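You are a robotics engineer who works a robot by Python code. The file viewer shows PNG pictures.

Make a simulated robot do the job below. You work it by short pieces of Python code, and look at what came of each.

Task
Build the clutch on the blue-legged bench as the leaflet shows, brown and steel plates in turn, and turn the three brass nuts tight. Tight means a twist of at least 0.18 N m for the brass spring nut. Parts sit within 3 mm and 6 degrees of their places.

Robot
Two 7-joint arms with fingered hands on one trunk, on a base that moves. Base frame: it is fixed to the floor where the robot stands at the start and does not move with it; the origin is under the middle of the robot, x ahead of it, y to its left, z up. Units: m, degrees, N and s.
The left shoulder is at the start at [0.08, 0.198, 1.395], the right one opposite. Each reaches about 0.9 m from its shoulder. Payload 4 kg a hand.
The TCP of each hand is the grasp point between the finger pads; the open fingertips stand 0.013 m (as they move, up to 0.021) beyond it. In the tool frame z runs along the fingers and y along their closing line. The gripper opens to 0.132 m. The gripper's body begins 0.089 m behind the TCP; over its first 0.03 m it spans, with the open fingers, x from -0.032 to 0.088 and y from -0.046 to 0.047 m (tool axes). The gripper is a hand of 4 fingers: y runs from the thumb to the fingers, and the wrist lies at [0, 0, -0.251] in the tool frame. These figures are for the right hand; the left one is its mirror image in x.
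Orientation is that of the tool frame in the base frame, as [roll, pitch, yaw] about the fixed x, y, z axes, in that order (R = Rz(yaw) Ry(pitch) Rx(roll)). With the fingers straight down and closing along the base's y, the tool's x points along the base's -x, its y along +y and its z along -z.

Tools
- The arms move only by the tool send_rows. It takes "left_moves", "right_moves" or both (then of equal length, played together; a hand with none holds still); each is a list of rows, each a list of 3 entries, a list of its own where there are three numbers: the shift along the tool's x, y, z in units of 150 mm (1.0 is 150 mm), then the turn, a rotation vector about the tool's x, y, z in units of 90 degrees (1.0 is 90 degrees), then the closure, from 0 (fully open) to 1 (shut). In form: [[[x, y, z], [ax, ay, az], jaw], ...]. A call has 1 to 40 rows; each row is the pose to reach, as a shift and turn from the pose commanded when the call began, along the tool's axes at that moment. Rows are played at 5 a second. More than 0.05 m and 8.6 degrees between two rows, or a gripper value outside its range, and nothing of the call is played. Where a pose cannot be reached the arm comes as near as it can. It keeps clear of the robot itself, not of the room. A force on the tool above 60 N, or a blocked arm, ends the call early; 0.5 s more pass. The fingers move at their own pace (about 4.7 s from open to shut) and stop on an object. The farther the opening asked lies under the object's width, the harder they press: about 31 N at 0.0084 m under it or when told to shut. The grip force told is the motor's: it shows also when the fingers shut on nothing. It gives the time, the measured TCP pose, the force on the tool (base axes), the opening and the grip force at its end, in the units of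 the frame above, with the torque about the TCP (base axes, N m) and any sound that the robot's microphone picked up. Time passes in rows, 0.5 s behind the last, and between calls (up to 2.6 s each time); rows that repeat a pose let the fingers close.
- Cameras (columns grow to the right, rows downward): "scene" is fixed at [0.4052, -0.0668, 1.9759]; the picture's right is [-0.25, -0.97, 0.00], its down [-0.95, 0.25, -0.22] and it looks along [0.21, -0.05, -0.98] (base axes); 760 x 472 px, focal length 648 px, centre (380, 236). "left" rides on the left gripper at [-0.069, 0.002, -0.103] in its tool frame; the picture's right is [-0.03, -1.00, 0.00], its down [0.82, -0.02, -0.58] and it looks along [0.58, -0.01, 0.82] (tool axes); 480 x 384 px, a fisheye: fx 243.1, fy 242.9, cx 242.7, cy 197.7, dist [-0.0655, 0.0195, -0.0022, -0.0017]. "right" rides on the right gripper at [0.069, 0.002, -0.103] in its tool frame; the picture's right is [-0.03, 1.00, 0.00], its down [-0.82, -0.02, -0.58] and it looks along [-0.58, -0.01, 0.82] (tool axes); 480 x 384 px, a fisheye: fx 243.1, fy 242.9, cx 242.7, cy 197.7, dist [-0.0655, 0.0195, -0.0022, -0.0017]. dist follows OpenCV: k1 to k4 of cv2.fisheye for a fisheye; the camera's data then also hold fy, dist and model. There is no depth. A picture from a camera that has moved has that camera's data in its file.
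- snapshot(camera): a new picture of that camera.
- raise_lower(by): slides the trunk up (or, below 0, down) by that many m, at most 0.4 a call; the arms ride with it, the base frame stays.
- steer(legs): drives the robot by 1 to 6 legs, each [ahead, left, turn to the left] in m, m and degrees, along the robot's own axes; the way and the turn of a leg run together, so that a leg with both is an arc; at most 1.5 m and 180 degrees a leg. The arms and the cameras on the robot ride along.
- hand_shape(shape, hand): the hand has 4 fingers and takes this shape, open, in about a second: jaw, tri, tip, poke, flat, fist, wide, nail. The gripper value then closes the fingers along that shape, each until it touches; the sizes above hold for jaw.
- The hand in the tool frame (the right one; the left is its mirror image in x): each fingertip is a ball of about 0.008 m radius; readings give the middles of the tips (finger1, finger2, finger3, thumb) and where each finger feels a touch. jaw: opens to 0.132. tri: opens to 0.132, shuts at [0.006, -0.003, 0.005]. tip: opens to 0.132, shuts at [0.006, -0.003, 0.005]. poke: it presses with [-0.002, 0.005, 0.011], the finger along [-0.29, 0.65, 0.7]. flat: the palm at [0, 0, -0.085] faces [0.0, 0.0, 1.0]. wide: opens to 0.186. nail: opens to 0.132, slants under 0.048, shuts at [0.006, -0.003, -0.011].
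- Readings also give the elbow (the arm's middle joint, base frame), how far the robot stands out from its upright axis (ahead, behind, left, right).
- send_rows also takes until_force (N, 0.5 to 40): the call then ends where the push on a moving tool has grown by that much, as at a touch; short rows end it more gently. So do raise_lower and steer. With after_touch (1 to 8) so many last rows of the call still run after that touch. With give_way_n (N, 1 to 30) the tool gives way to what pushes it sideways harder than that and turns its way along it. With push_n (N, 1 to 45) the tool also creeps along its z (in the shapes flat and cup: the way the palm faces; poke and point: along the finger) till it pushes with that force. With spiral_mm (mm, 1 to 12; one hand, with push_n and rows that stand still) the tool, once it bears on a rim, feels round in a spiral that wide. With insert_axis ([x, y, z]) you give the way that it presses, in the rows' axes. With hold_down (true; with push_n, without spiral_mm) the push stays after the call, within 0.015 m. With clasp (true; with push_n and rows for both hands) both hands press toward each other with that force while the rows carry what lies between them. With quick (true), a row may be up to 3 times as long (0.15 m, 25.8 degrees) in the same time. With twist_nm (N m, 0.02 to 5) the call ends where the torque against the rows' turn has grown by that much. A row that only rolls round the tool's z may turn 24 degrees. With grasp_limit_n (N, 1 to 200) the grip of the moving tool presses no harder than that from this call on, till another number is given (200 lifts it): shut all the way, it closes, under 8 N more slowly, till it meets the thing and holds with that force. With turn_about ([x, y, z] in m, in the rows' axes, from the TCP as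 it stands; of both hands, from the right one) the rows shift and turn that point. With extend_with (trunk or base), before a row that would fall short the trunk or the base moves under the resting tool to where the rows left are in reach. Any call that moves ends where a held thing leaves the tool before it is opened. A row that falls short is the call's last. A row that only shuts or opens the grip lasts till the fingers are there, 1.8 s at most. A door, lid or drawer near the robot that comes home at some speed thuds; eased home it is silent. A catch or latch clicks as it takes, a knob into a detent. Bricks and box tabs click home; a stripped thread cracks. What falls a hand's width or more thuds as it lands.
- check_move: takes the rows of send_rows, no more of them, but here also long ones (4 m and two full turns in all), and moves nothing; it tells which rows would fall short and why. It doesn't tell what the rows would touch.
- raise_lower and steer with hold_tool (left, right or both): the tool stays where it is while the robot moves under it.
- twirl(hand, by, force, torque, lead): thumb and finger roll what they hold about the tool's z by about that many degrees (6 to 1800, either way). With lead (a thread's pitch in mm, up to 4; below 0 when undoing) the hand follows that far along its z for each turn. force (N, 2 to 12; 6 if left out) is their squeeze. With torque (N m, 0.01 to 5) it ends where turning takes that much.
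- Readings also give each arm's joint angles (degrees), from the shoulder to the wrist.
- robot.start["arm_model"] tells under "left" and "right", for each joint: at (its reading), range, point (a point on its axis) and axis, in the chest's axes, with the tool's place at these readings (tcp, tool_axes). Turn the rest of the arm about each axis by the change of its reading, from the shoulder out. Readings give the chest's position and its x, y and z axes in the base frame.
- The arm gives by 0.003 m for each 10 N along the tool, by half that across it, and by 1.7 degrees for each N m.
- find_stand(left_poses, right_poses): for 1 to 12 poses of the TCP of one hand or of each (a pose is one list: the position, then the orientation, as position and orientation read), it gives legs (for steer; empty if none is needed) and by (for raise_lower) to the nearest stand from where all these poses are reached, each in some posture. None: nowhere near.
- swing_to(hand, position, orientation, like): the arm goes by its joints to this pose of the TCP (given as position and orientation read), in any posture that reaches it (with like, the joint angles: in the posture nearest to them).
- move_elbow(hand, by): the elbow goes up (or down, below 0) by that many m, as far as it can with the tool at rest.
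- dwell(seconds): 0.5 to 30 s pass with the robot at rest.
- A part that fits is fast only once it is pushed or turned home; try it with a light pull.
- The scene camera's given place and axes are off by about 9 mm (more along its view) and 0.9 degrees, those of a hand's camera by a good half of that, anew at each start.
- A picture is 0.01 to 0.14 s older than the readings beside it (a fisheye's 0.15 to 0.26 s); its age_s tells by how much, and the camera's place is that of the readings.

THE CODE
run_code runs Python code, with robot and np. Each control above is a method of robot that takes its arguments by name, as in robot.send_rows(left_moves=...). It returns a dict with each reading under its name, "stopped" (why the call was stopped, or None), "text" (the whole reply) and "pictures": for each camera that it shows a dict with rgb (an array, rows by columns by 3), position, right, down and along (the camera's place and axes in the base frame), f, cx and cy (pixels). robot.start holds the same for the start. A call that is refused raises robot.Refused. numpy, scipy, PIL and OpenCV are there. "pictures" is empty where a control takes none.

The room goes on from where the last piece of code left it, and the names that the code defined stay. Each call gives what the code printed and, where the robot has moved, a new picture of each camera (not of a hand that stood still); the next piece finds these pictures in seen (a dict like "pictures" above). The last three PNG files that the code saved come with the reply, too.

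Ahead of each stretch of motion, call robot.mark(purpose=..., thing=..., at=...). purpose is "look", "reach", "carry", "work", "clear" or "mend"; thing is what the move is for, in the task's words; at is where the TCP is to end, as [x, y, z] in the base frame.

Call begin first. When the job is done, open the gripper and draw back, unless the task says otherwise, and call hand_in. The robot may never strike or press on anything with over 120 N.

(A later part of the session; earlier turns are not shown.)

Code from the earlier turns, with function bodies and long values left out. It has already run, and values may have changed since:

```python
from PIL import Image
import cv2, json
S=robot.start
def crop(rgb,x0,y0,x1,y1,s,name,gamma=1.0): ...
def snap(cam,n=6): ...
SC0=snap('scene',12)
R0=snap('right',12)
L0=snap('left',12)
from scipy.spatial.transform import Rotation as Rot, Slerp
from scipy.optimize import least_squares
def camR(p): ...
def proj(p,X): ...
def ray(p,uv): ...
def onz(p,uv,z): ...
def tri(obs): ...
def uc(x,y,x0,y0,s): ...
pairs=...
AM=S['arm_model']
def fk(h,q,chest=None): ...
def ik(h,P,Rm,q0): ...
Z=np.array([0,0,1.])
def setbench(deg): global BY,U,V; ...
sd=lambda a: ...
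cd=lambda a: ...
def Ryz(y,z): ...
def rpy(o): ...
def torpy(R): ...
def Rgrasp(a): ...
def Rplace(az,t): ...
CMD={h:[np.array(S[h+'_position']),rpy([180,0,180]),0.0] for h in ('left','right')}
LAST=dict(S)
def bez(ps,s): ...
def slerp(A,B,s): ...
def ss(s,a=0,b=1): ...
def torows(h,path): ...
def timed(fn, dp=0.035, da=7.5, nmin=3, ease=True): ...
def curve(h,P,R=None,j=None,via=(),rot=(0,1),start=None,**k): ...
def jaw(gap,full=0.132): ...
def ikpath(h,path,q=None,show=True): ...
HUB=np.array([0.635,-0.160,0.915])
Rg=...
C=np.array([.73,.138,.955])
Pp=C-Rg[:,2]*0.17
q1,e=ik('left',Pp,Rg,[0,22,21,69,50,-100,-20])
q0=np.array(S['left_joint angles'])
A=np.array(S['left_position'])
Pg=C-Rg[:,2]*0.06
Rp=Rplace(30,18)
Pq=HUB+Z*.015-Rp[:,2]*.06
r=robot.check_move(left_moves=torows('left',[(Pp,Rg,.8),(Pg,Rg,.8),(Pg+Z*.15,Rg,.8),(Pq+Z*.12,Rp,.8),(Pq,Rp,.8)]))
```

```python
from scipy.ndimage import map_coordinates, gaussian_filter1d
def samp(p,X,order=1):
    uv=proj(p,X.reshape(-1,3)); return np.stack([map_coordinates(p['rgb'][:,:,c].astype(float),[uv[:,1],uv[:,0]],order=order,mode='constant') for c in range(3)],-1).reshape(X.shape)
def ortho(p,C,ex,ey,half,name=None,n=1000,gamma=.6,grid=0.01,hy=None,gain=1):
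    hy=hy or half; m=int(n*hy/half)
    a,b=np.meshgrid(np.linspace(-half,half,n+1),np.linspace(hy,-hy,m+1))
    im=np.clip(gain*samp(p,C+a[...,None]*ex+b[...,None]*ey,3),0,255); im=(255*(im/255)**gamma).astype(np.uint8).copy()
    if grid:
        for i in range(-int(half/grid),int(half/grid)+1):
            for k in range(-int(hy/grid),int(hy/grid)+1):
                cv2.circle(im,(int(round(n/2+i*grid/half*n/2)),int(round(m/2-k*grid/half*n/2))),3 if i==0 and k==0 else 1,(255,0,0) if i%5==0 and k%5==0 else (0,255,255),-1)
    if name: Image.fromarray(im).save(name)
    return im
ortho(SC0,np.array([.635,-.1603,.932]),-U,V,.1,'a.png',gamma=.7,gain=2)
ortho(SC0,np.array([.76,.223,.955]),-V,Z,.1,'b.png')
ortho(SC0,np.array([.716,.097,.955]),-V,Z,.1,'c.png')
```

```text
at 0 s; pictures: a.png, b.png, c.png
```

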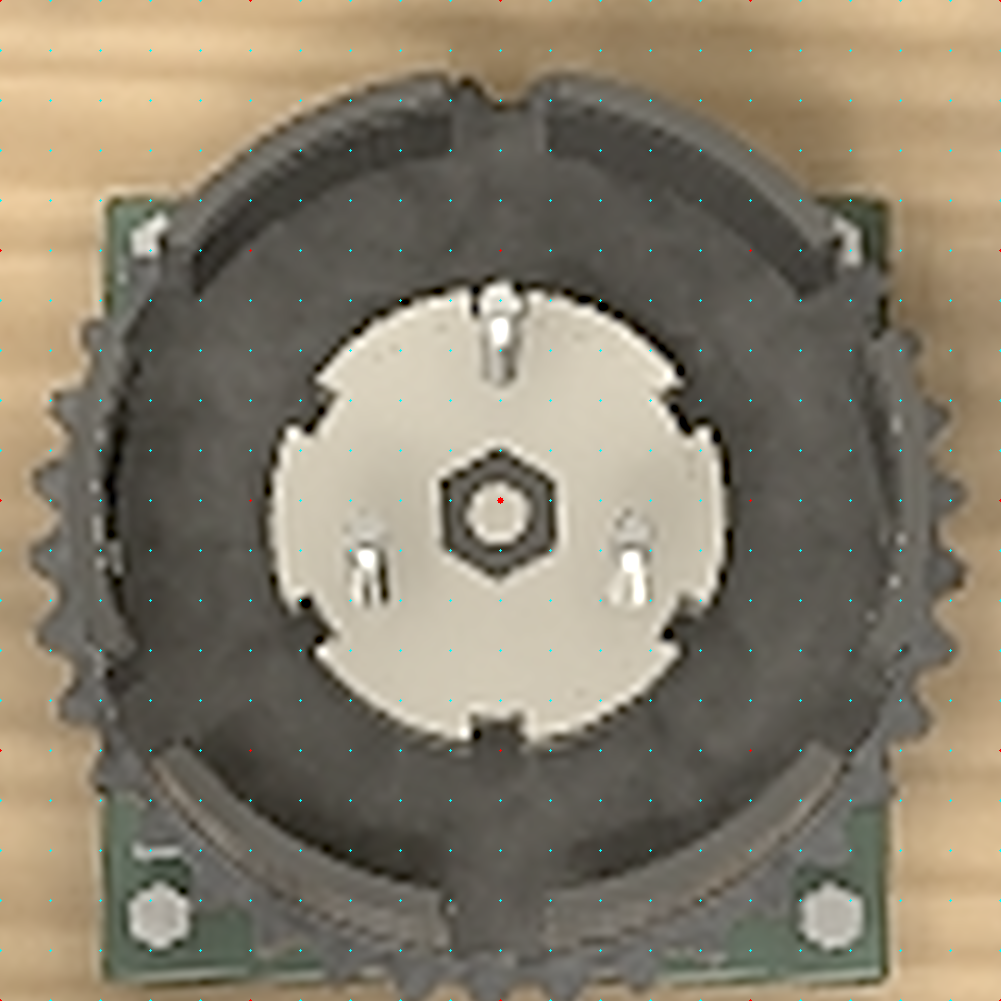

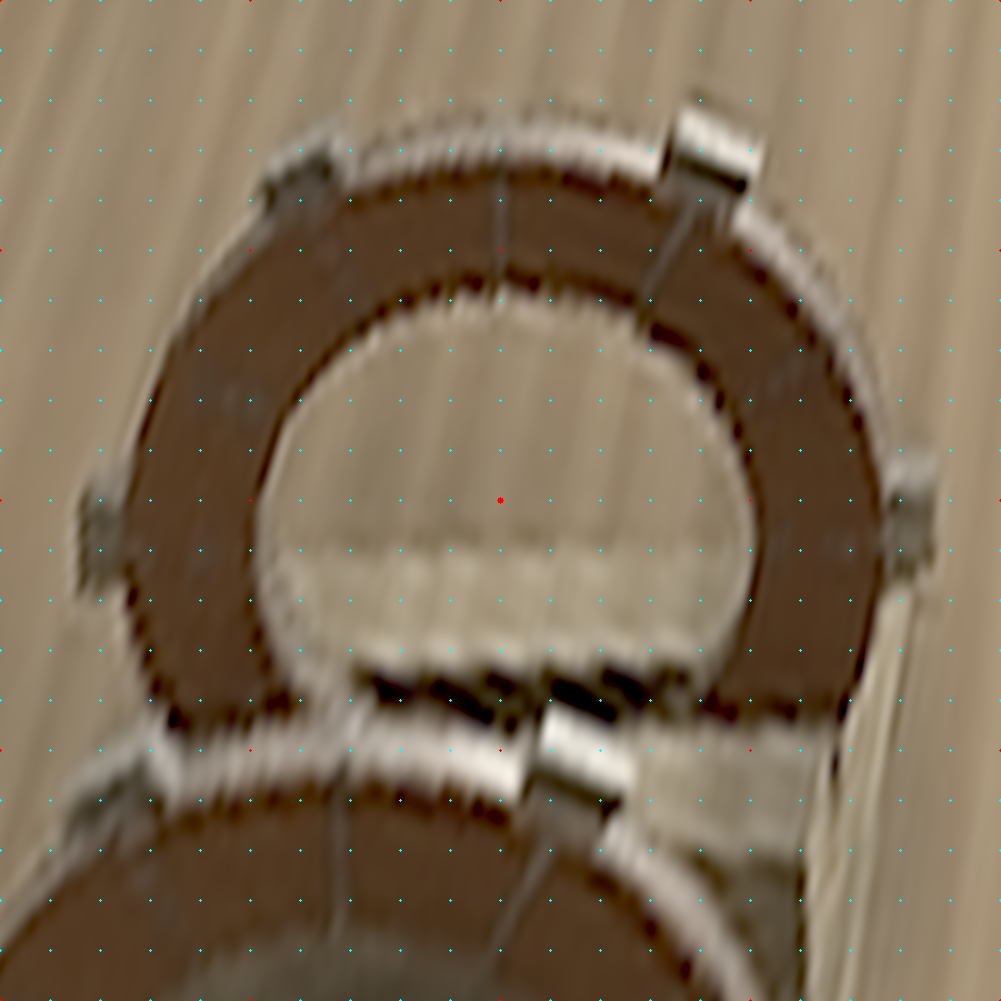

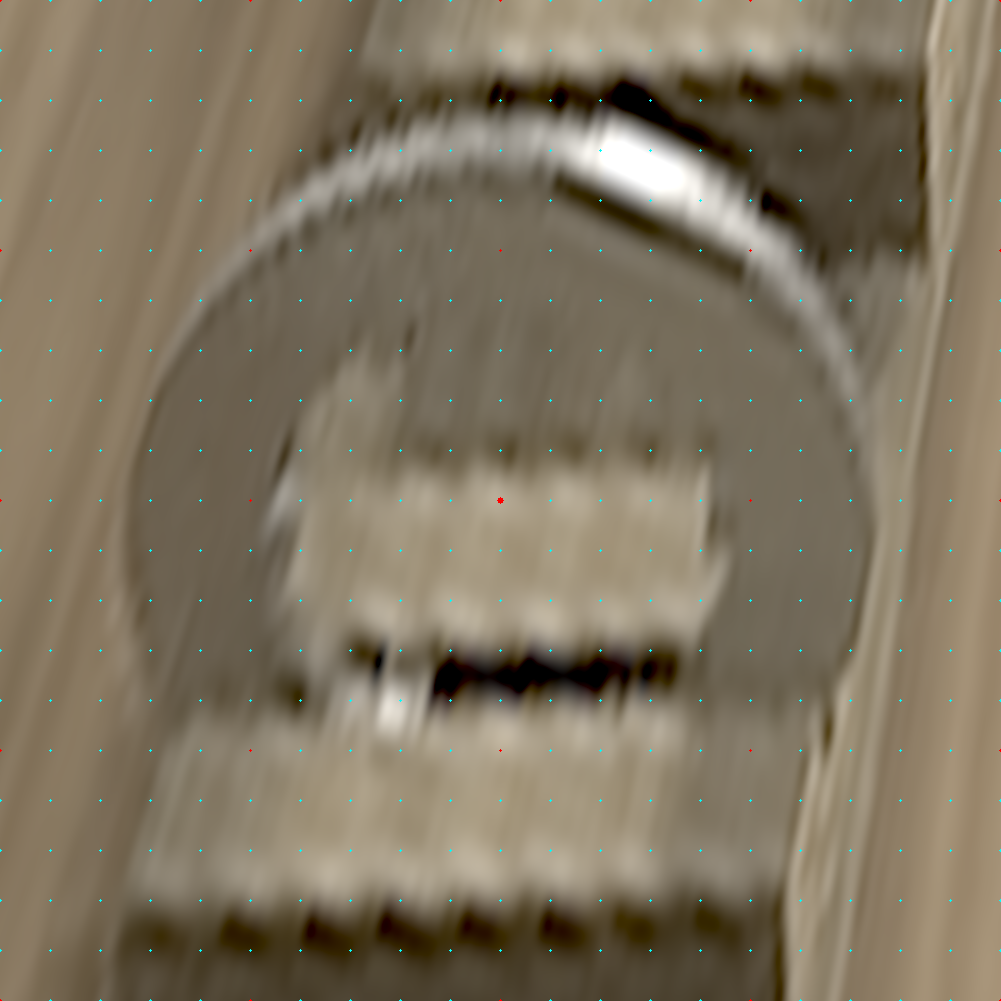

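```python
C=np.array([.76,.223,.955]); Rg=Rgrasp(30); Pg=C-Rg[:,2]*0.06
q=ikpath('left',curve('left',Pg,Rg,via=[[.55,.1,1.1],Pg-Rg[:,2]*.1]))
for flip in (0,1):
    Rp=Rplace(0,18)@Rot.from_euler('z',180*flip,degrees=True).as_matrix(); Pp=HUB+Z*.015-Rp[:,2]*.06
    print('flip',flip); ikpath('left',curve('left',Pp,Rp,via=[Pg+Z*.2,Pp+Z*.2],start=(Pg,Rg,1)),q)
VIEWS=[dict(cam='scene',p=SC0,tag='start'),dict(cam='right',p=R0,tag='start',r=dict(S)),dict(cam='left',p=L0,tag='start',r=dict(S))]
def show(r,h):
    P=np.array(r[h+'_position']); R=rpy(r[h+'_orientation'])
    print('t',r['time_s'],'stopped:',r['stopped'],'| pos',P,'err mm',np.round((P-CMD[h][0])*1000,1),'rot err',np.round(np.degrees(Rot.from_matrix(R@CMD[h][1].T).as_rotvec()),2))
    print('  F',r[h+'_ft_force'],'T',r[h+'_ft_torque'],'gap',r[h+'_finger_gap'],'grip',r[h+'_gripper_force'],'q',r[h+'_joint angles'],'chest z',r['chest position'][2])
    print('  tips',r[h+'_fingertips'])
    ex={k:v for k,v in r.items() if k not in S}
    if ex: print('  ',ex)
def go(h,path,quiet=False,**k):
    r=robot.send_rows(**{h+'_moves':torows(h,path)},**k)
    CMD[h]=[np.array(path[-1][0]),np.array(path[-1][1]),path[-1][2]]
    LAST.update({k:v for k,v in r.items() if k!='pictures'})
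    if not quiet: show(r,h)
    return r
def view(cam,tag,n=8):
    p=snap(cam,n); VIEWS.append(dict(cam=cam,p=p,tag=tag,r=dict(LAST),cmd=[np.array(x) for x in CMD[cam]] if cam in CMD else None)); return p
P1=np.array([.585,.11,1.085])
robot.mark(purpose='reach',thing='first brown plate',at=Pg.tolist())
r=go('left',curve('left',P1,Rg,jaw(.024),via=[[.52,.06,1.06]],dp=.025))
print(r['text']); print(r['pictures'].keys())
L1=view('left','way1'); crop(L1['rgb'],0,0,480,384,3,'a.png',.7)
```

```text
12 [   8.   31.   17.   60.  164.   96. -144.] 0.0 elbow [0.3131 0.2299 1.1665] wrist [0.612  0.2713 1.2246]
flip 0
18 [ -44.    4.    7.   78.  115.   35. -129.] 0.0 elbow [0.1354 0.1439 1.0698] wrist [ 0.3536 -0.068   1.0262]
flip 1
6 [  -0.   36.  -12.  110.  164.  112. -105.] 2.2 elbow [0.2785 0.1971 1.1202] wrist [0.5237 0.1964 1.3052]
7 [ -4.  33. -12. 114. 164. 108. -95.] 2.9 elbow [0.2624 0.1853 1.1096] wrist [0.5044 0.1688 1.2983]
8 [ -8.  29. -12. 117. 164. 103. -86.] 2.7 elbow [0.2441 0.1747 1.0993] wrist [0.4852 0.1408 1.2867]
9 [-12.  26. -12. 119. 164.  97. -75.] 1.4 elbow [0.224  0.1662 1.0898] wrist [0.4666 0.1133 1.2708]
18 [-44.  18. -21.  93. 116.  36.  50.] 0.0 elbow [0.135  0.1443 1.066 ] wrist [ 0.3536 -0.068   1.0262]
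t 2.9 stopped: None | pos [0.584  0.1114 1.0852] err mm [-1.   1.4  0.2] rot err [-0.2  -0.04  0.2 ]
  F [0.0, -0.4, 0.0] T [-0.02, -0.02, 0.0] gap 0.0226 grip 0.1 q [-7.1, -0.4, 40.3, 92.4, 139.8, 128.3, -144.0] chest z 1.3984
  tips [[-0.0175, 0.0199, 0.0069], [0.0175, 0.0201, 0.0059], [0.0185, -0.021, 0.0063], [-0.0179, -0.0188, 0.0057]]
   {"left joints allow a turn about the tool's z of": [30.0, -320.0]}
time_s: 2.9
left_position: [0.584, 0.1114, 1.0852]
left_orientation: [-179.8, 30.1, 162.2]
left_ft_force: [0.0, -0.4, 0.0]
left_ft_torque: [-0.02, -0.02, 0.0]
left_finger_gap: 0.0226
left_gripper_force: 0.1
left_shape: jaw
left_fingertips: [[-0.0175, 0.0199, 0.0069], [0.0175, 0.0201, 0.0059], [0.0185, -0.021, 0.0063], [-0.0179, -0.0188, 0.0057]]
left_joint angles: [-7.1, -0.4, 40.3, 92.4, 139.8, 128.3, -144.0]
left_elbow: [0.2091, 0.1822, 1.1227]
right_position: [0.3434, -0.3041, 0.9874]
right_orientation: [179.9, -0.1, -180.0]
right_ft_force: [0.0, 0.8, 0.4]
right_ft_torque: [-0.01, 0.0, -0.01]
right_finger_gap: 0.1319
right_gripper_force: 0.1
right_shape: jaw
right_fingertips: [[0.0185, 0.0736, 0.0055], [-0.0184, 0.0737, 0.0054], [-0.0188, -0.0742, 0.005], [0.0174, -0.0731, 0.005]]
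right_joint angles: [22.4, -40.5, 65.4, 91.9, 110.2, 159.2, -2.2]
right_elbow: [0.0758, -0.1945, 1.1339]
left joints allow a turn about the tool's z of: [30.0, -320.0]
trunk travel left (down, up): [-0.805, 0.035]
robot x, y, heading: [0.0002, 0.0029, -0.1]
stands out: [0.619, 0.275, 0.275, 0.388]
chest position: [0.0028, 0.0011, 1.3984]
chest axes: [[1.0, 0.0, -0.0016], [0.0, 1.0, 0.0003], [0.0016, -0.0003, 1.0]]
dict_keys([])
at 3 s; pictures: scene, left, a.png
```

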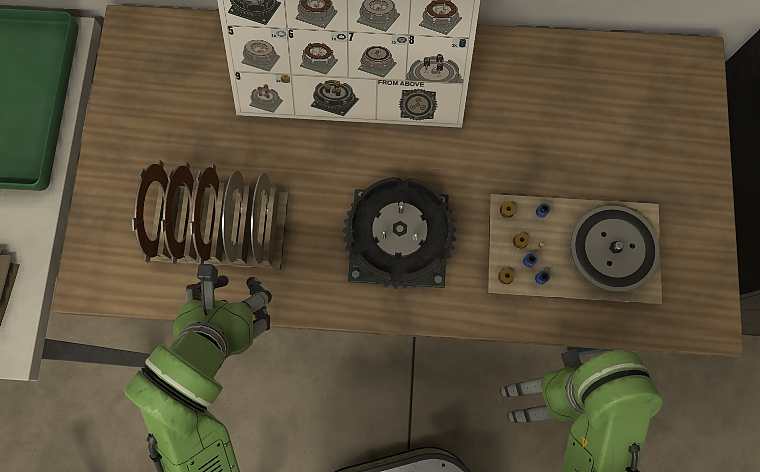

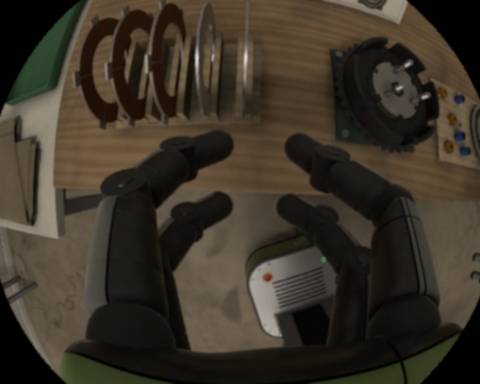

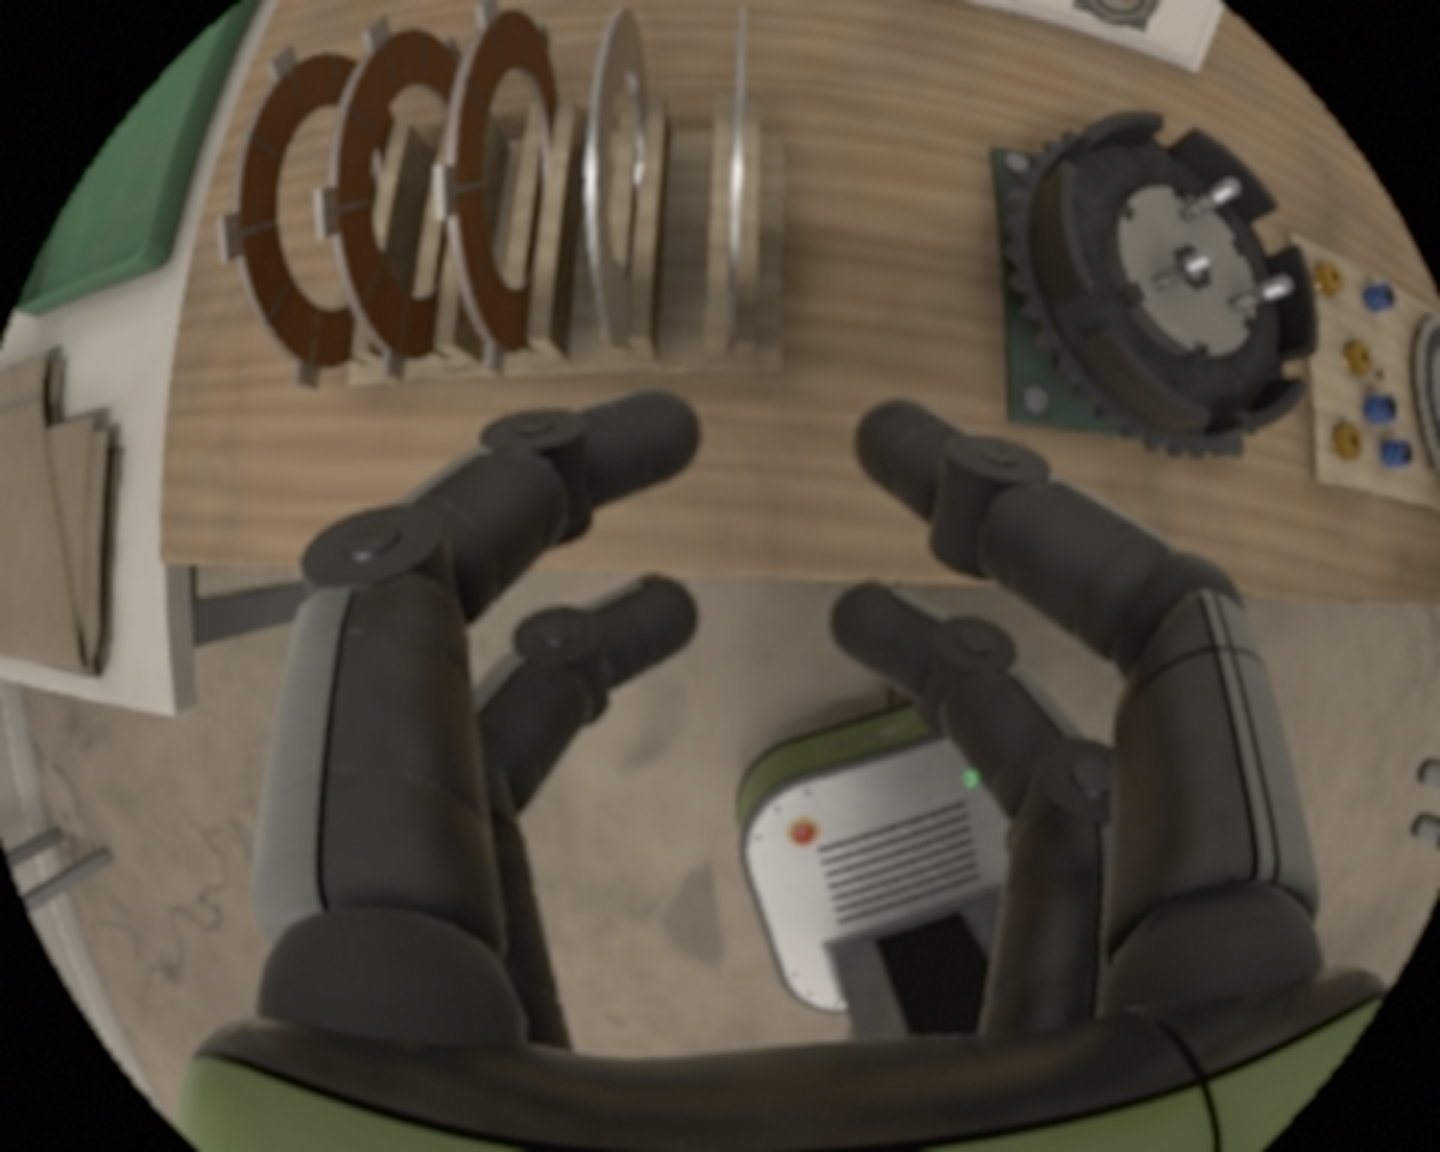

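```python
for v in VIEWS[1:]:
    h=v['cam']; P=np.array(v['r'][h+'_position']); R=rpy(v['r'][h+'_orientation']); p=v['p']
    print(h,R.T@(p['position']-P),Rot.from_matrix(R.T@camR(p)).as_euler('xyz',degrees=True))
crop(L1['rgb'],320,25,480,175,7,'a.png',.55)
crop(L1['rgb'],60,0,275,140,6,'b.png',.7)
crop(L1['rgb'],150,115,370,245,6,'c.png',.55)
```

```text
right [ 0.0696  0.0009 -0.1032] [-35.2996   0.0515  91.4317]
left [-0.0684  0.0006 -0.1038] [-35.3348  -0.0546 -91.3906]
left [-0.0691  0.0003 -0.1037] [-35.2076  -0.0291 -91.4557]
at 3 s; pictures: a.png, b.png, c.png
```

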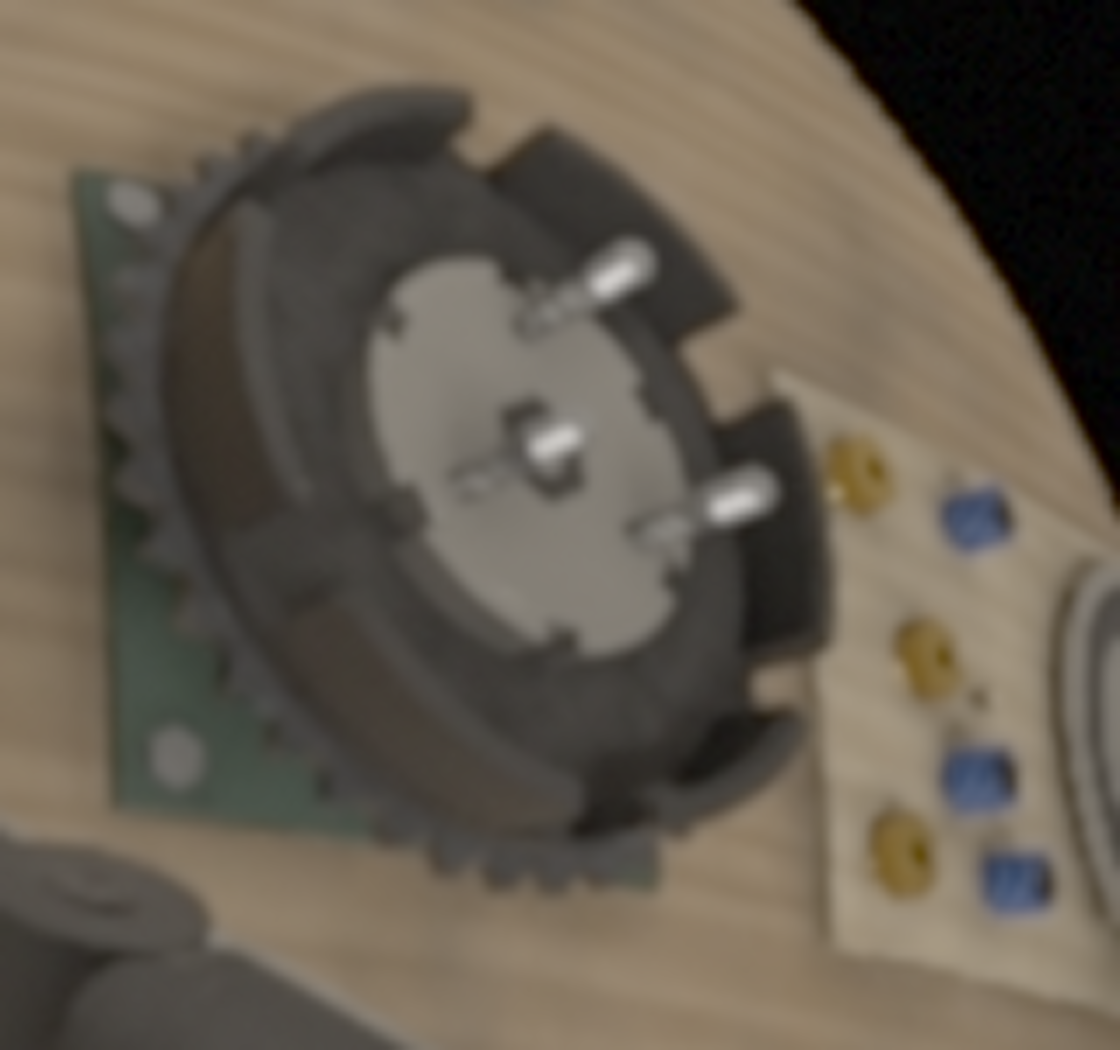

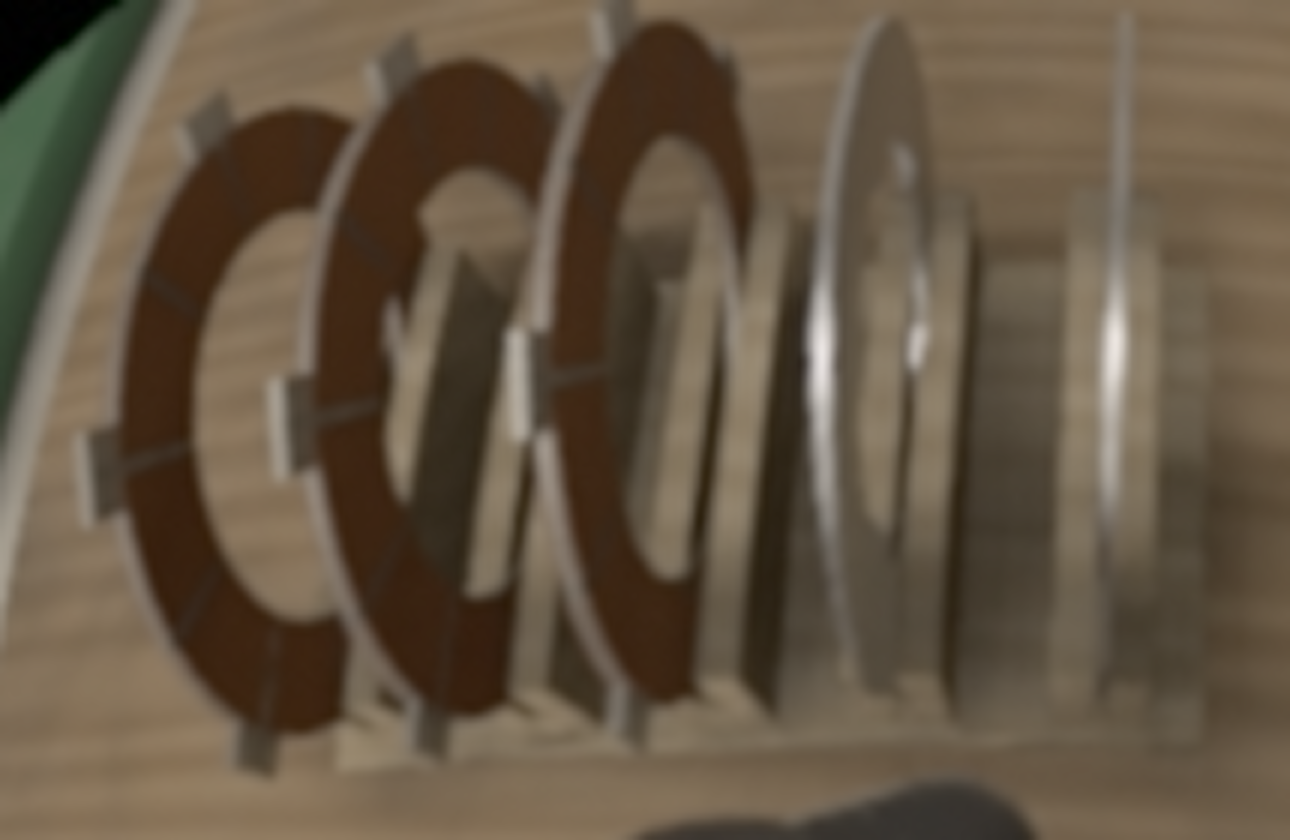

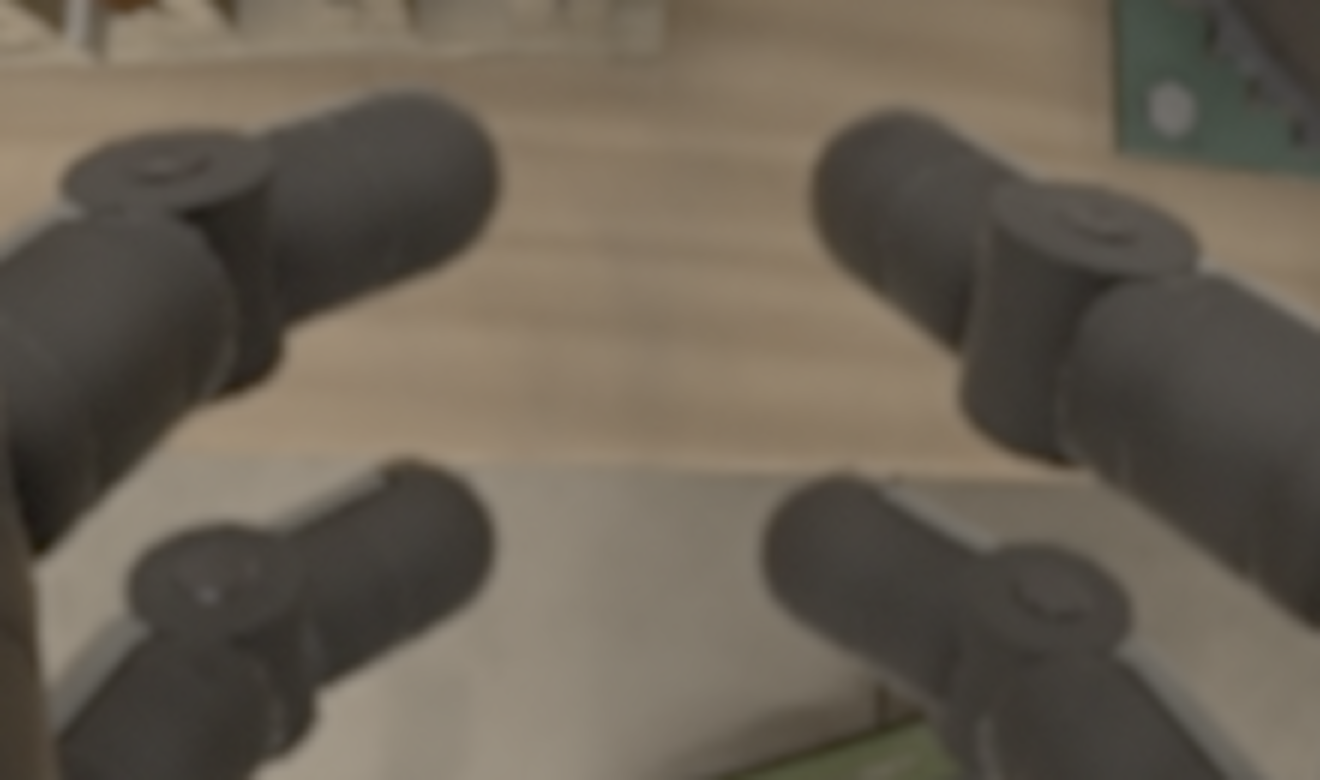

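```python
OBS=[]; TIPS=[]
def vi(cam,tag): return [i for i,v in enumerate(VIEWS) if v['cam']==cam and v['tag']==tag][-1]
def add(cam,tag,cr,d,s=.6):
    for k,xy in d.items(): OBS.append((vi(cam,tag),k,uc(*xy,*cr),s))
def addtips(cam,tag,cr,xy):
    i=vi(cam,tag)
    for t,q in zip(VIEWS[i]['r'][cam+'_fingertips'],xy):
        if q: TIPS.append((i,np.array(t),uc(*q,*cr)))
add('scene','start',(330,165,4),{k:v[0] for k,v in pairs.items()},.4); add('right','start',(60,190,5.5),{k:v[1] for k,v in pairs.items()})
add('scene','start',(335,168,8),dict(boltNR=(826,888),boltNL=(165,848),boltFL=(210,208),gNR=(877,948),gNL=(110,905),gFL=(163,172),stF=(535,288),stL=(392,492),stR=(647,507)),.4)
add('right','start',(260,220,6),dict(boltNR=(338,288),gNR=(318,234)))
add('left','start',(0,0,1),dict(boltNL=(362,17.5)),1)
add('scene','start',(0,0,1),dict(tNR=(742,354),tNL=(53,311)),1.5); add('right','start',(0,0,1),dict(tNR=(18,135)),2)
add('scene','start',(120,145,7),dict(b1t=(92,555),b2t=(295,568),b3t=(500,580),b1f=(152,198),b2f=(352,210),rNR=(1118,860),rFR=(1178,332)),.5)
add('scene','start',(210,0,5),dict(leafR=(1258,636)))
add('left','way1',(320,25,7),dict(boltNL=(177,757),boltFL=(133,203),gNL=(120,800),gFL=(80,175),stF=(637,258),stR=(757,489),stL=(566,437),nutF=(876,470),nutM=(940,657),nutN=(916,854),spF=(1000,515),spM=(1004,778),spN=(1040,885),trayNL=(838,945),trayFL=(777,374)))
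add('left','way1',(60,0,6),dict(b1t=(84,483),b2t=(277,430),b3t=(518,384),b1f=(191,146),b2f=(379,86),rNR=(1205,738),rFR=(1213,264)))
add('left','way1',(0,0,3),dict(tNL=(163,562),leafR=(1199,70)),1)
addtips('left','way1',(150,115,6),[(413,175),(421,538),(835,550),(897,192)])
COR={c:np.zeros(6) for c in ('scene','left','right')}
def corr(p,c):
    R=camR(p); q=dict(p); q['position']=p['position']+R@c[:3]; R=R@Rot.from_rotvec(c[3:]).as_matrix(); q['right'],q['down'],q['along']=R.T; return q
LM={}
def ba(verbose=True):
    names=[k for k in dict.fromkeys(o[1] for o in OBS) if sum(o[1]==k for o in OBS)>1]; vs=sorted({o[0] for o in OBS}|{t[0] for t in TIPS}); cams=list(COR)
    X0=[tri([(corr(VIEWS[o[0]]['p'],COR[VIEWS[o[0]]['cam']]),o[2]) for o in OBS if o[1]==k])[0] for k in names]
    x0=np.r_[np.ravel([COR[c] for c in cams]),np.zeros(6*len(vs)),np.ravel(X0)]
    pri=np.array([[.005,.005,.008,.009,.009,.009],[.003,.003,.004,.005,.005,.005],[.003,.003,.004,.005,.005,.005]]); pv=np.array([.0004]*3+[.001]*3)
    G={i:[o for o in OBS if o[0]==i and o[1] in names] for i in vs}
    def f(x,rep=False):
        c=x[:18].reshape(3,6); d=x[18:18+6*len(vs)].reshape(-1,6); X=x[18+6*len(vs):].reshape(-1,3); res=[(c/pri).ravel(),(d/pv).ravel()]
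        for n,i in enumerate(vs):
            v=VIEWS[i]; p=corr(v['p'],c[cams.index(v['cam'])]+(d[n] if v['cam']!='scene' else 0))
            if rep: v['c']=p
            if G[i]:
                e=proj(p,X[[names.index(o[1]) for o in G[i]]])-[o[2] for o in G[i]]; res.append((e/np.array([o[3] for o in G[i]])[:,None]).ravel())
                if rep and verbose: print(v['cam'],v['tag'],'rms',np.sqrt((e**2).mean()).round(2),[(o[1],k.round(1)) for o,k in zip(G[i],e) if np.abs(k).max()>1.2])
            T=[t for t in TIPS if t[0]==i]
            if T:
                h=v['cam']; e=proj(p,np.array(v['r'][h+'_position'])+np.array([t[1] for t in T])@rpy(v['r'][h+'_orientation']).T)-[t[2] for t in T]; res.append(e.ravel()/1.3)
                if rep and verbose: print('  tips',e.round(1).tolist())
        return np.concatenate(res)
    r=least_squares(f,x0,x_scale=.003,loss='soft_l1',f_scale=2); f(r.x,True)
    for i,c in enumerate(cams): COR[c]=r.x[6*i:6*i+6]; print(c,COR[c][:3]*1000,np.degrees(COR[c][3:]))
    for k,X in zip(names,r.x[18+6*len(vs):].reshape(-1,3)): LM[k]=X
def vuz(X): X=np.asarray(X); return np.stack([X@V,X@U,X@Z],-1)
def W(v,u,z): return v*V+u*U+z*Z
ba()
for k,X in LM.items(): print(k,X,vuz(X))
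```

```text
scene start rms 0.24 []
right start rms 0.25 []
left start rms 0.6 []
left way1 rms 0.41 [('gNL', array([-0.1,  1.3]))]
  tips [[-0.2, 0.8], [-0.7, -0.9], [2.6, -0.3], [-2.0, 1.1]]
scene [-2.4953 -0.8124 -2.8561] [ 0.8093 -0.8554 -0.1546]
left [-8.9796  3.3223  3.884 ] [-0.178   0.1308 -0.2007]
right [ 2.0613 -2.8291 -8.3747] [ 0.0529  0.1064 -0.0439]
trayNL [ 0.5204 -0.2698  0.8642] [ 0.5785 -0.0947  0.8642]
trayFL [ 0.689  -0.3238  0.866 ] [ 0.7555 -0.0938  0.866 ]
trayNR [ 0.4291 -0.5522  0.8625] [ 0.5794 -0.3915  0.8625]
nutN [ 0.5399 -0.3071  0.8781] [ 0.6086 -0.1242  0.8781]
nutM [ 0.5941 -0.3499  0.8785] [ 0.6734 -0.148   0.8785]
nutF [ 0.6529 -0.3436  0.8788] [ 0.7273 -0.1238  0.8788]
spN [ 0.5215 -0.3635  0.8925] [ 0.6086 -0.1835  0.8925]
spM [ 0.5553 -0.3523  0.8925] [ 0.6373 -0.1623  0.8925]
spF [ 0.6344 -0.4002  0.892 ] [ 0.7273 -0.1833  0.892 ]
boltNR [ 0.5647 -0.1919  0.8683] [ 0.5964 -0.007   0.8683]
boltNL [ 0.6092 -0.0555  0.866 ] [0.5963 0.1365 0.866 ]
boltFL [ 0.7469 -0.0997  0.8671] [0.7409 0.1373 0.8671]
gNR [ 0.5501 -0.1996  0.8614] [ 0.5849 -0.0188  0.8614]
gNL [ 0.6021 -0.0409  0.859 ] [0.585  0.1482 0.859 ]
gFL [ 0.7591 -0.0917  0.8621] [0.75   0.1487 0.8621]
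stF [ 0.6838 -0.1559  0.9691] [0.6984 0.0642 0.9691]
stL [ 0.65   -0.1178  0.9632] [0.6544 0.09   0.9632]
stR [ 0.6336 -0.1662  0.969 ] [0.6539 0.0389 0.969 ]
tNR [ 0.3127 -0.6646  0.8425] [ 0.5037 -0.5346  0.8425]
tNL [0.6843 0.4833 0.8312] [0.5003 0.672  0.8312]
b1t [0.7439 0.2584 1.0121] [0.6268 0.4767 1.0121]
b2t [0.7288 0.2143 1.0148] [0.6262 0.4301 1.0148]
b3t [0.7139 0.1705 1.0171] [0.6256 0.3839 1.0171]
b1f [0.8253 0.2355 1.0048] [0.7113 0.4803 1.0048]
b2f [0.8111 0.1917 1.0054] [0.7114 0.4342 1.0054]
rNR [0.6519 0.0695 0.8739] [0.5981 0.2686 0.8739]
rFR [0.7816 0.0262 0.8713] [0.7348 0.2677 0.8713]
leafR [ 0.8259 -0.3085  0.8655] [ 0.8809 -0.0366  0.8655]
at 3 s; pictures: none, as the robot has not moved
```

```python
def onplane(p,uv,P,n):
    d=ray(p,uv); t=((P-p['position'])@n)/(d@n); return np.squeeze(p['position']+d*t[:,None])
def pose(r,h): return np.array(r[h+'_position']),rpy(r[h+'_orientation'])
v=VIEWS[vi('left','way1')]; P,R=pose(v['r'],'left')
for nm,uv in (('f1 distal',uc(170,168,150,115,6)),('th distal',uc(1097,222,150,115,6)),('f1 mid',uc(375,545,0,0,3))):
    print(nm,R.T@(onplane(v['c'],uv,P-R[:,0]*.0265,R[:,0])-P))
C=W(.669,.478,.937); Pg=C-Rg[:,2]*.064
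robot.mark(purpose='reach',thing='first brown plate',at=Pg.tolist())
r=go('left',curve('left',C-Rg[:,2]*.12,Rg,jaw(.014),via=[C-Rg[:,2]*.17],dp=.03))
L2=view('left','pre1'); crop(L2['rgb'],0,0,480,384,3,'a.png',.6); crop(L2['rgb'],200,0,480,200,5,'b.png',.6)
```

```text
f1 distal [-0.0265  0.0348 -0.0121]
th distal [-0.0265 -0.0287 -0.0158]
f1 mid [-0.0265  0.0457 -0.0427]
t 5.4 stopped: None | pos [0.7241 0.2667 1.0418] err mm [-3.3  1.6  0.9] rot err [-0.2  -0.04  0.2 ]
  F [0.1, 0.6, -0.5] T [-0.02, 0.04, -0.02] gap 0.0151 grip 0.0 q [11.7, 29.8, 21.9, 60.7, 162.1, 103.6, -149.6] chest z 1.3984
  tips [[-0.0179, 0.0152, 0.0046], [0.0183, 0.015, 0.0048], [0.0181, -0.0143, 0.0046], [-0.018, -0.0146, 0.0048]]
   {"left joints allow a turn about the tool's z of": [20.0, -320.0]}
at 5 s; pictures: scene, left, a.png, b.png
```

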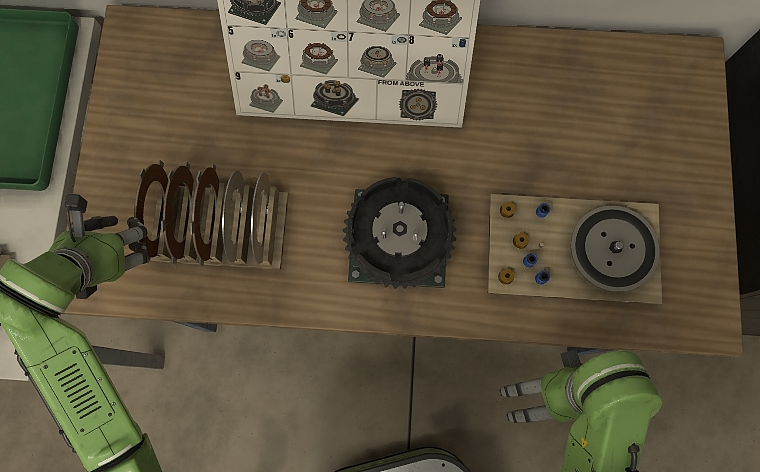

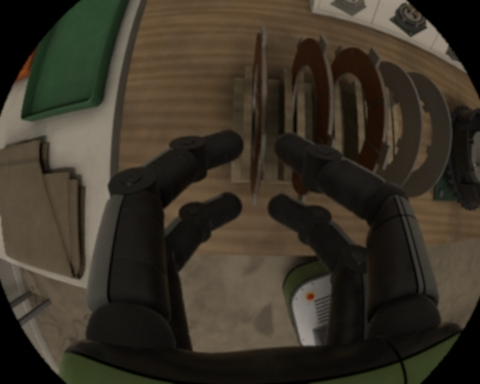

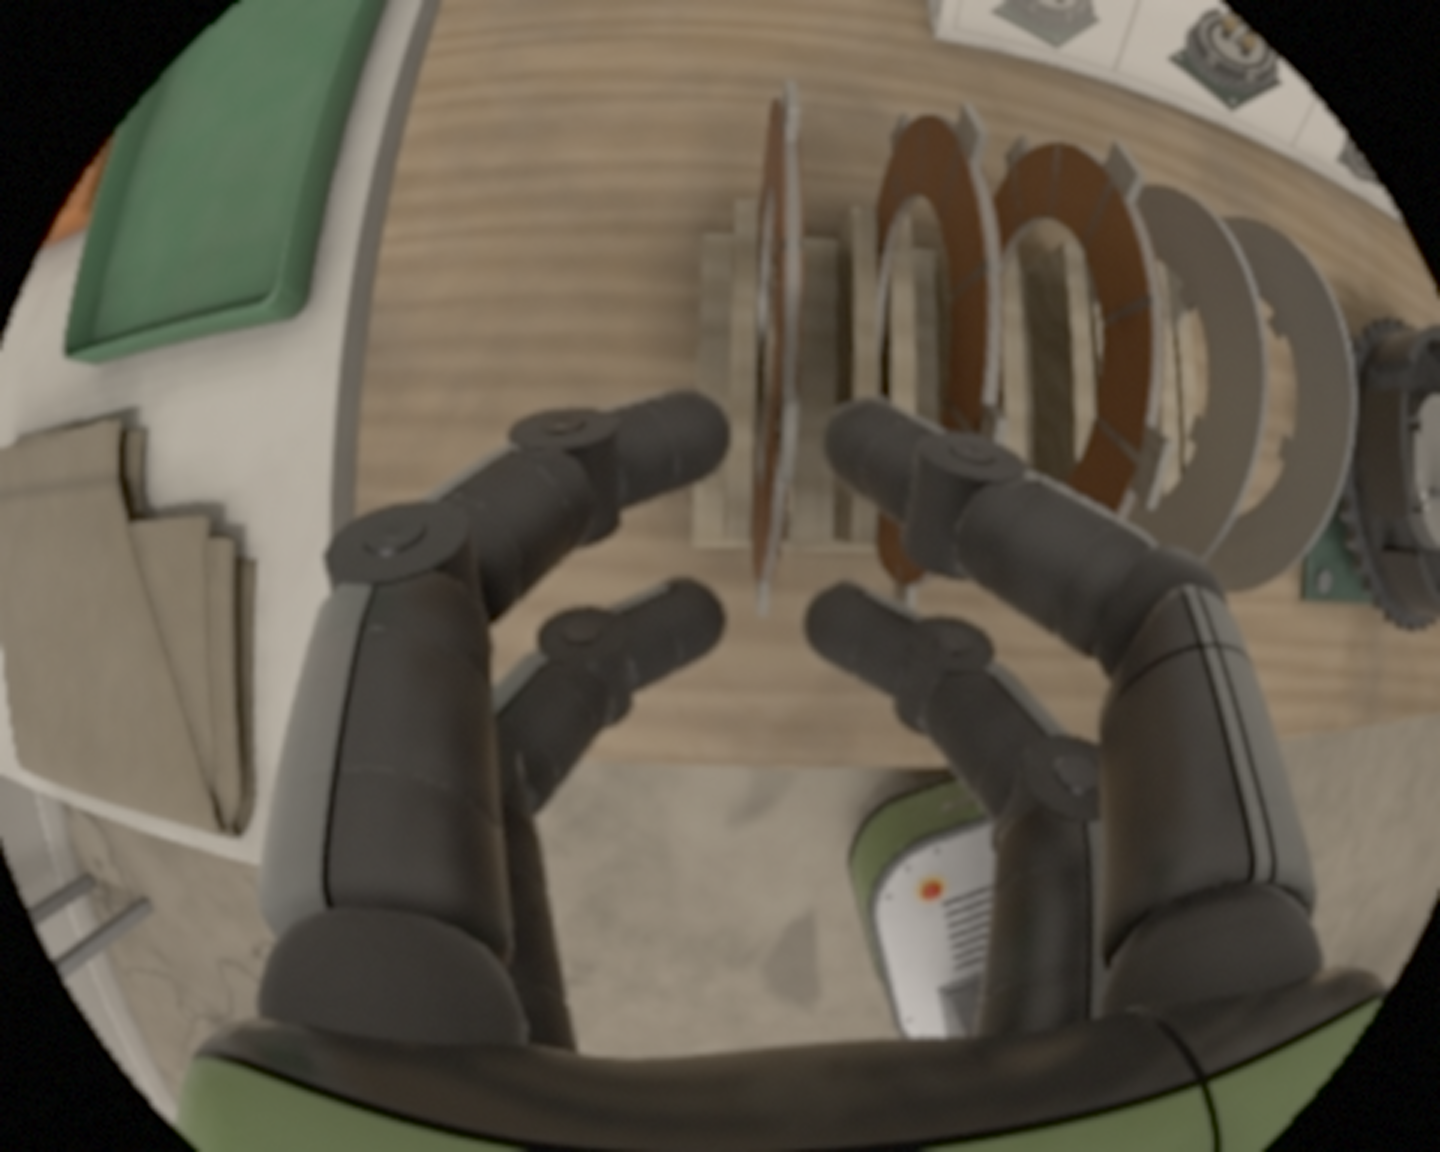

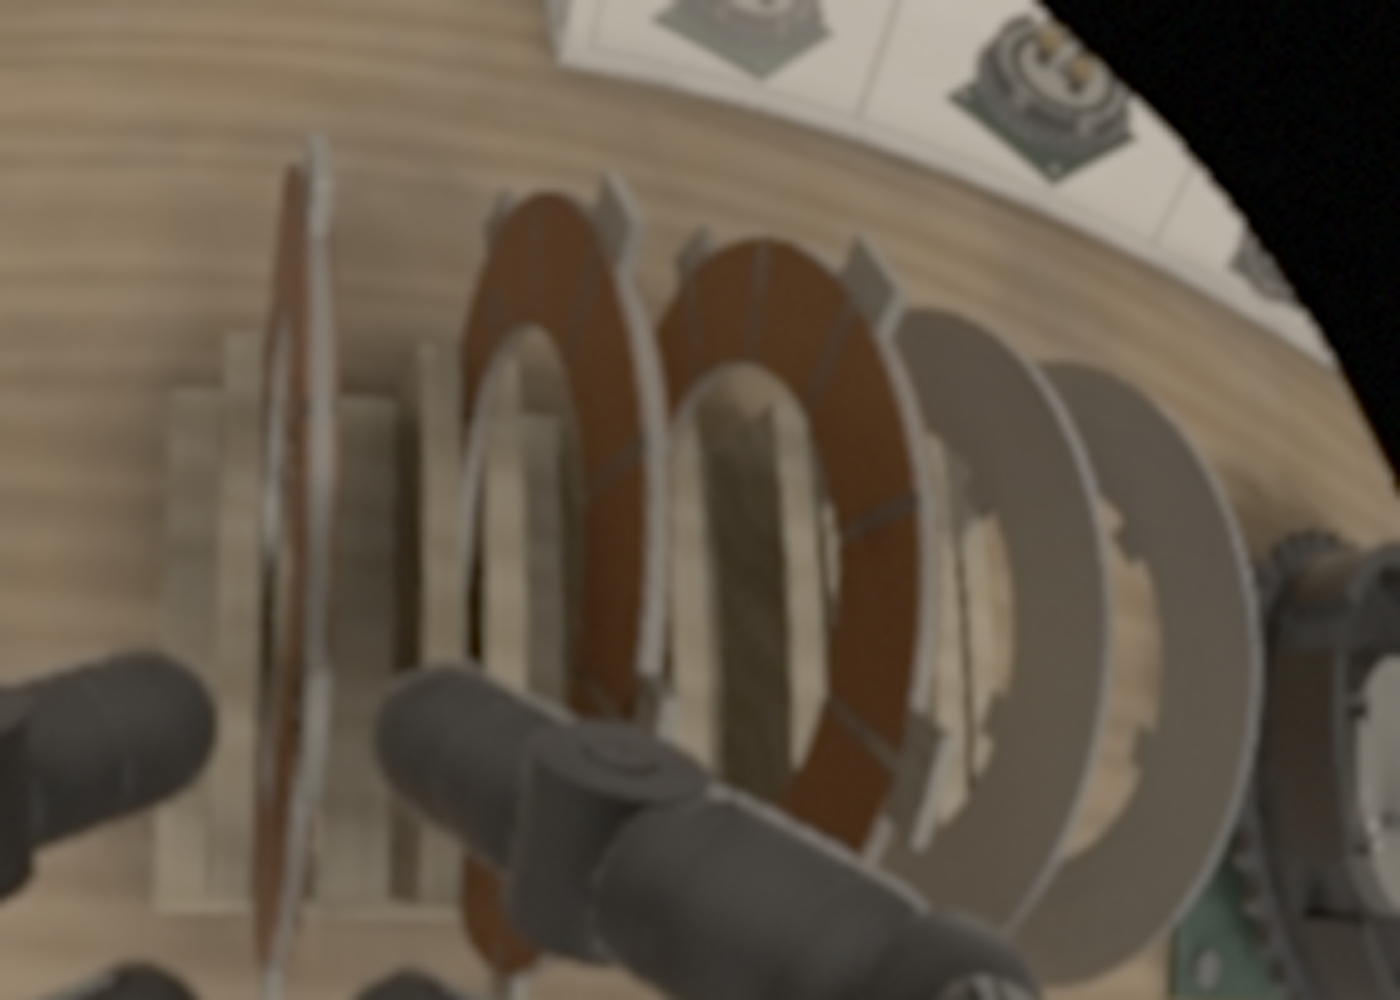

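```python
add('left','pre1',(200,0,5),dict(b1f=(319,182),b2f=(624,197),b3f=(878,266),b3t=(930,790),boltNL=(1208,968),leafL=(563,63),rNL=(157,910)))
add('scene','start',(210,0,5),dict(leafL=(133,573))); add('scene','start',(120,145,7),dict(b3f=(552,215))); add('left','way1',(60,0,6),dict(rNL=(337,768)))
addtips('left','pre1',(0,0,3),[(687,433),(688,614),(842,620),(867,441)])
ba()
for k,X in LM.items(): print(k,vuz(X))
def overlay(p,curves,box,s,name,gamma=.6,gain=1):
    x0,y0,x1,y1=box; a=255*np.clip(gain*p['rgb'][y0:y1,x0:x1]/255,0,1)**gamma
    a=np.clip(cv2.resize(a.astype(np.float32),None,fx=s,fy=s,interpolation=cv2.INTER_CUBIC),0,255).astype(np.uint8).copy()
    cols=[(0,255,255),(255,255,0),(255,0,255),(0,255,0),(255,80,80)]
    for n,X in enumerate(curves):
        for q in (proj(p,X)-[x0,y0]+.5)*s-.5:
            if np.all(np.abs(q)<5000): cv2.circle(a,(int(round(q[0])),int(round(q[1]))),1,cols[n%5],-1)
    Image.fromarray(a).save(name)
def circ(r,z=0,n=90,a0=0,a1=360): a=np.linspace(a0,a1,n); return np.stack([r*cd(a),r*sd(a),z+0*a],1)
def rz(a): return Rot.from_euler('z',a,degrees=True).as_matrix()
def rect(r0,r1,w,z=0,n=6):
    t=np.linspace(0,1,n)[:,None]; c=np.array([[r0,-w/2,z],[r1,-w/2,z],[r1,w/2,z],[r0,w/2,z]]); return np.vstack([a+(b-a)*t for a,b in zip(c[:-1],c[1:])])
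def six(X): return np.vstack([X@rz(60*k).T for k in range(6)])
def brown(z=0,Ro=.0775,Ri=.0515,Rt=.087,w=.016): return np.vstack([circ(Ro,z),circ(Ri,z),six(rect(Ro,Rt,w,z))])
def edges(p,img,X,Xn,rng=4,sign=1,thr=0):
    # X model points, Xn the same a little outward; best step of img along that way
    a=proj(p,X); t=np.gradient(a,axis=0); n=np.stack([t[:,1],-t[:,0]],1); n/=np.linalg.norm(n,axis=1)[:,None]; n*=np.sign(((proj(p,Xn)-a)*n).sum(1))[:,None]
    s=np.arange(-rng-2,rng+2.01,.1); q=a[:,None]+n[:,None]*s[None,:,None]
    g=gaussian_filter1d(map_coordinates(img,[q[...,1],q[...,0]],order=3,mode='nearest'),6,axis=1,order=1)*10
    g=(np.abs(g) if sign==0 else g*sign)[:,20:-20]; k=g.argmax(1); m=g.max(1)
    ok=(k>0)&(k<g.shape[1]-1)&(m>thr)&(a[:,0]>3)&(a[:,1]>3)&(a[:,0]<img.shape[1]-4)&(a[:,1]<img.shape[0]-4)
    return a+n*s[20:-20][k][:,None],n,ok,m
def rackR(lean): return np.array([-V,Z,U]).T@Rot.from_euler('x',-lean,degrees=True).as_matrix()
print(np.linalg.det(rackR(0)))
cs=[W(.669,.4815-.046*i,.937)+brown()@rackR(3).T for i in range(3)]
overlay(VIEWS[vi('left','way1')]['c'],cs,(60,0,275,140),6,'a.png'); overlay(VIEWS[vi('left','pre1')]['c'],cs,(220,10,480,220),5,'b.png'); overlay(VIEWS[0]['c'],cs,(120,145,300,285),7,'c.png')
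```

```text
scene start rms 0.29 []
right start rms 0.25 []
left start rms 0.92 []
left way1 rms 0.73 [('gNL', array([-0.1,  1.4])), ('b1f', array([ 0.4, -2.3])), ('b2f', array([ 0.4, -3.7]))]
  tips [[-0.7, 1.1], [-1.0, -1.4], [1.5, -0.7], [-3.7, 1.2]]
left pre1 rms 0.61 [('b2f', array([-0.1,  1.9]))]
  tips [[-0.3, 0.6], [-0.0, 0.6], [1.0, -0.3], [1.3, -0.1]]
scene [-6.0339 -0.9956 -5.7282] [ 0.8525 -0.6339 -0.1254]
left [-7.9357  4.3545  2.1643] [ 0.0255 -0.0505 -0.1957]
right [ 0.9163 -3.2066 -9.1739] [ 0.0518  0.0292 -0.0131]
trayNL [ 0.5794 -0.0961  0.8635]
trayFL [ 0.757  -0.0954  0.8656]
trayNR [ 0.5801 -0.3944  0.8619]
nutN [ 0.6095 -0.1257  0.8775]
nutM [ 0.6746 -0.1497  0.878 ]
nutF [ 0.7287 -0.1255  0.8784]
spN [ 0.6095 -0.1852  0.8919]
spM [ 0.6383 -0.164   0.892 ]
spF [ 0.7287 -0.1852  0.8916]
boltNR [ 0.5974 -0.008   0.8677]
boltNL [0.5981 0.1356 0.8636]
boltFL [0.7424 0.1366 0.8673]
gNR [ 0.5858 -0.0199  0.8607]
gNL [0.5861 0.1476 0.8584]
gFL [0.7516 0.148  0.8621]
stF [0.6992 0.0636 0.9705]
stL [0.6552 0.0895 0.9644]
stR [0.6546 0.0384 0.9701]
tNR [ 0.5039 -0.5384  0.8416]
tNL [0.5015 0.6677 0.839 ]
b1t [0.6269 0.4757 1.0159]
b2t [0.6264 0.4295 1.0179]
b3t [0.6268 0.3851 1.0162]
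b1f [0.7079 0.4748 1.0159]
b2f [0.7101 0.4303 1.0172]
rNR [0.5995 0.2686 0.8723]
rFR [0.7363 0.2675 0.872 ]
leafR [ 0.8826 -0.038   0.866 ]
b3f [0.7122 0.3847 1.0154]
leafL [0.8842 0.3804 0.8576]
rNL [0.6007 0.4981 0.862 ]
1.0
at 5 s; pictures: a.png, b.png, c.png
```

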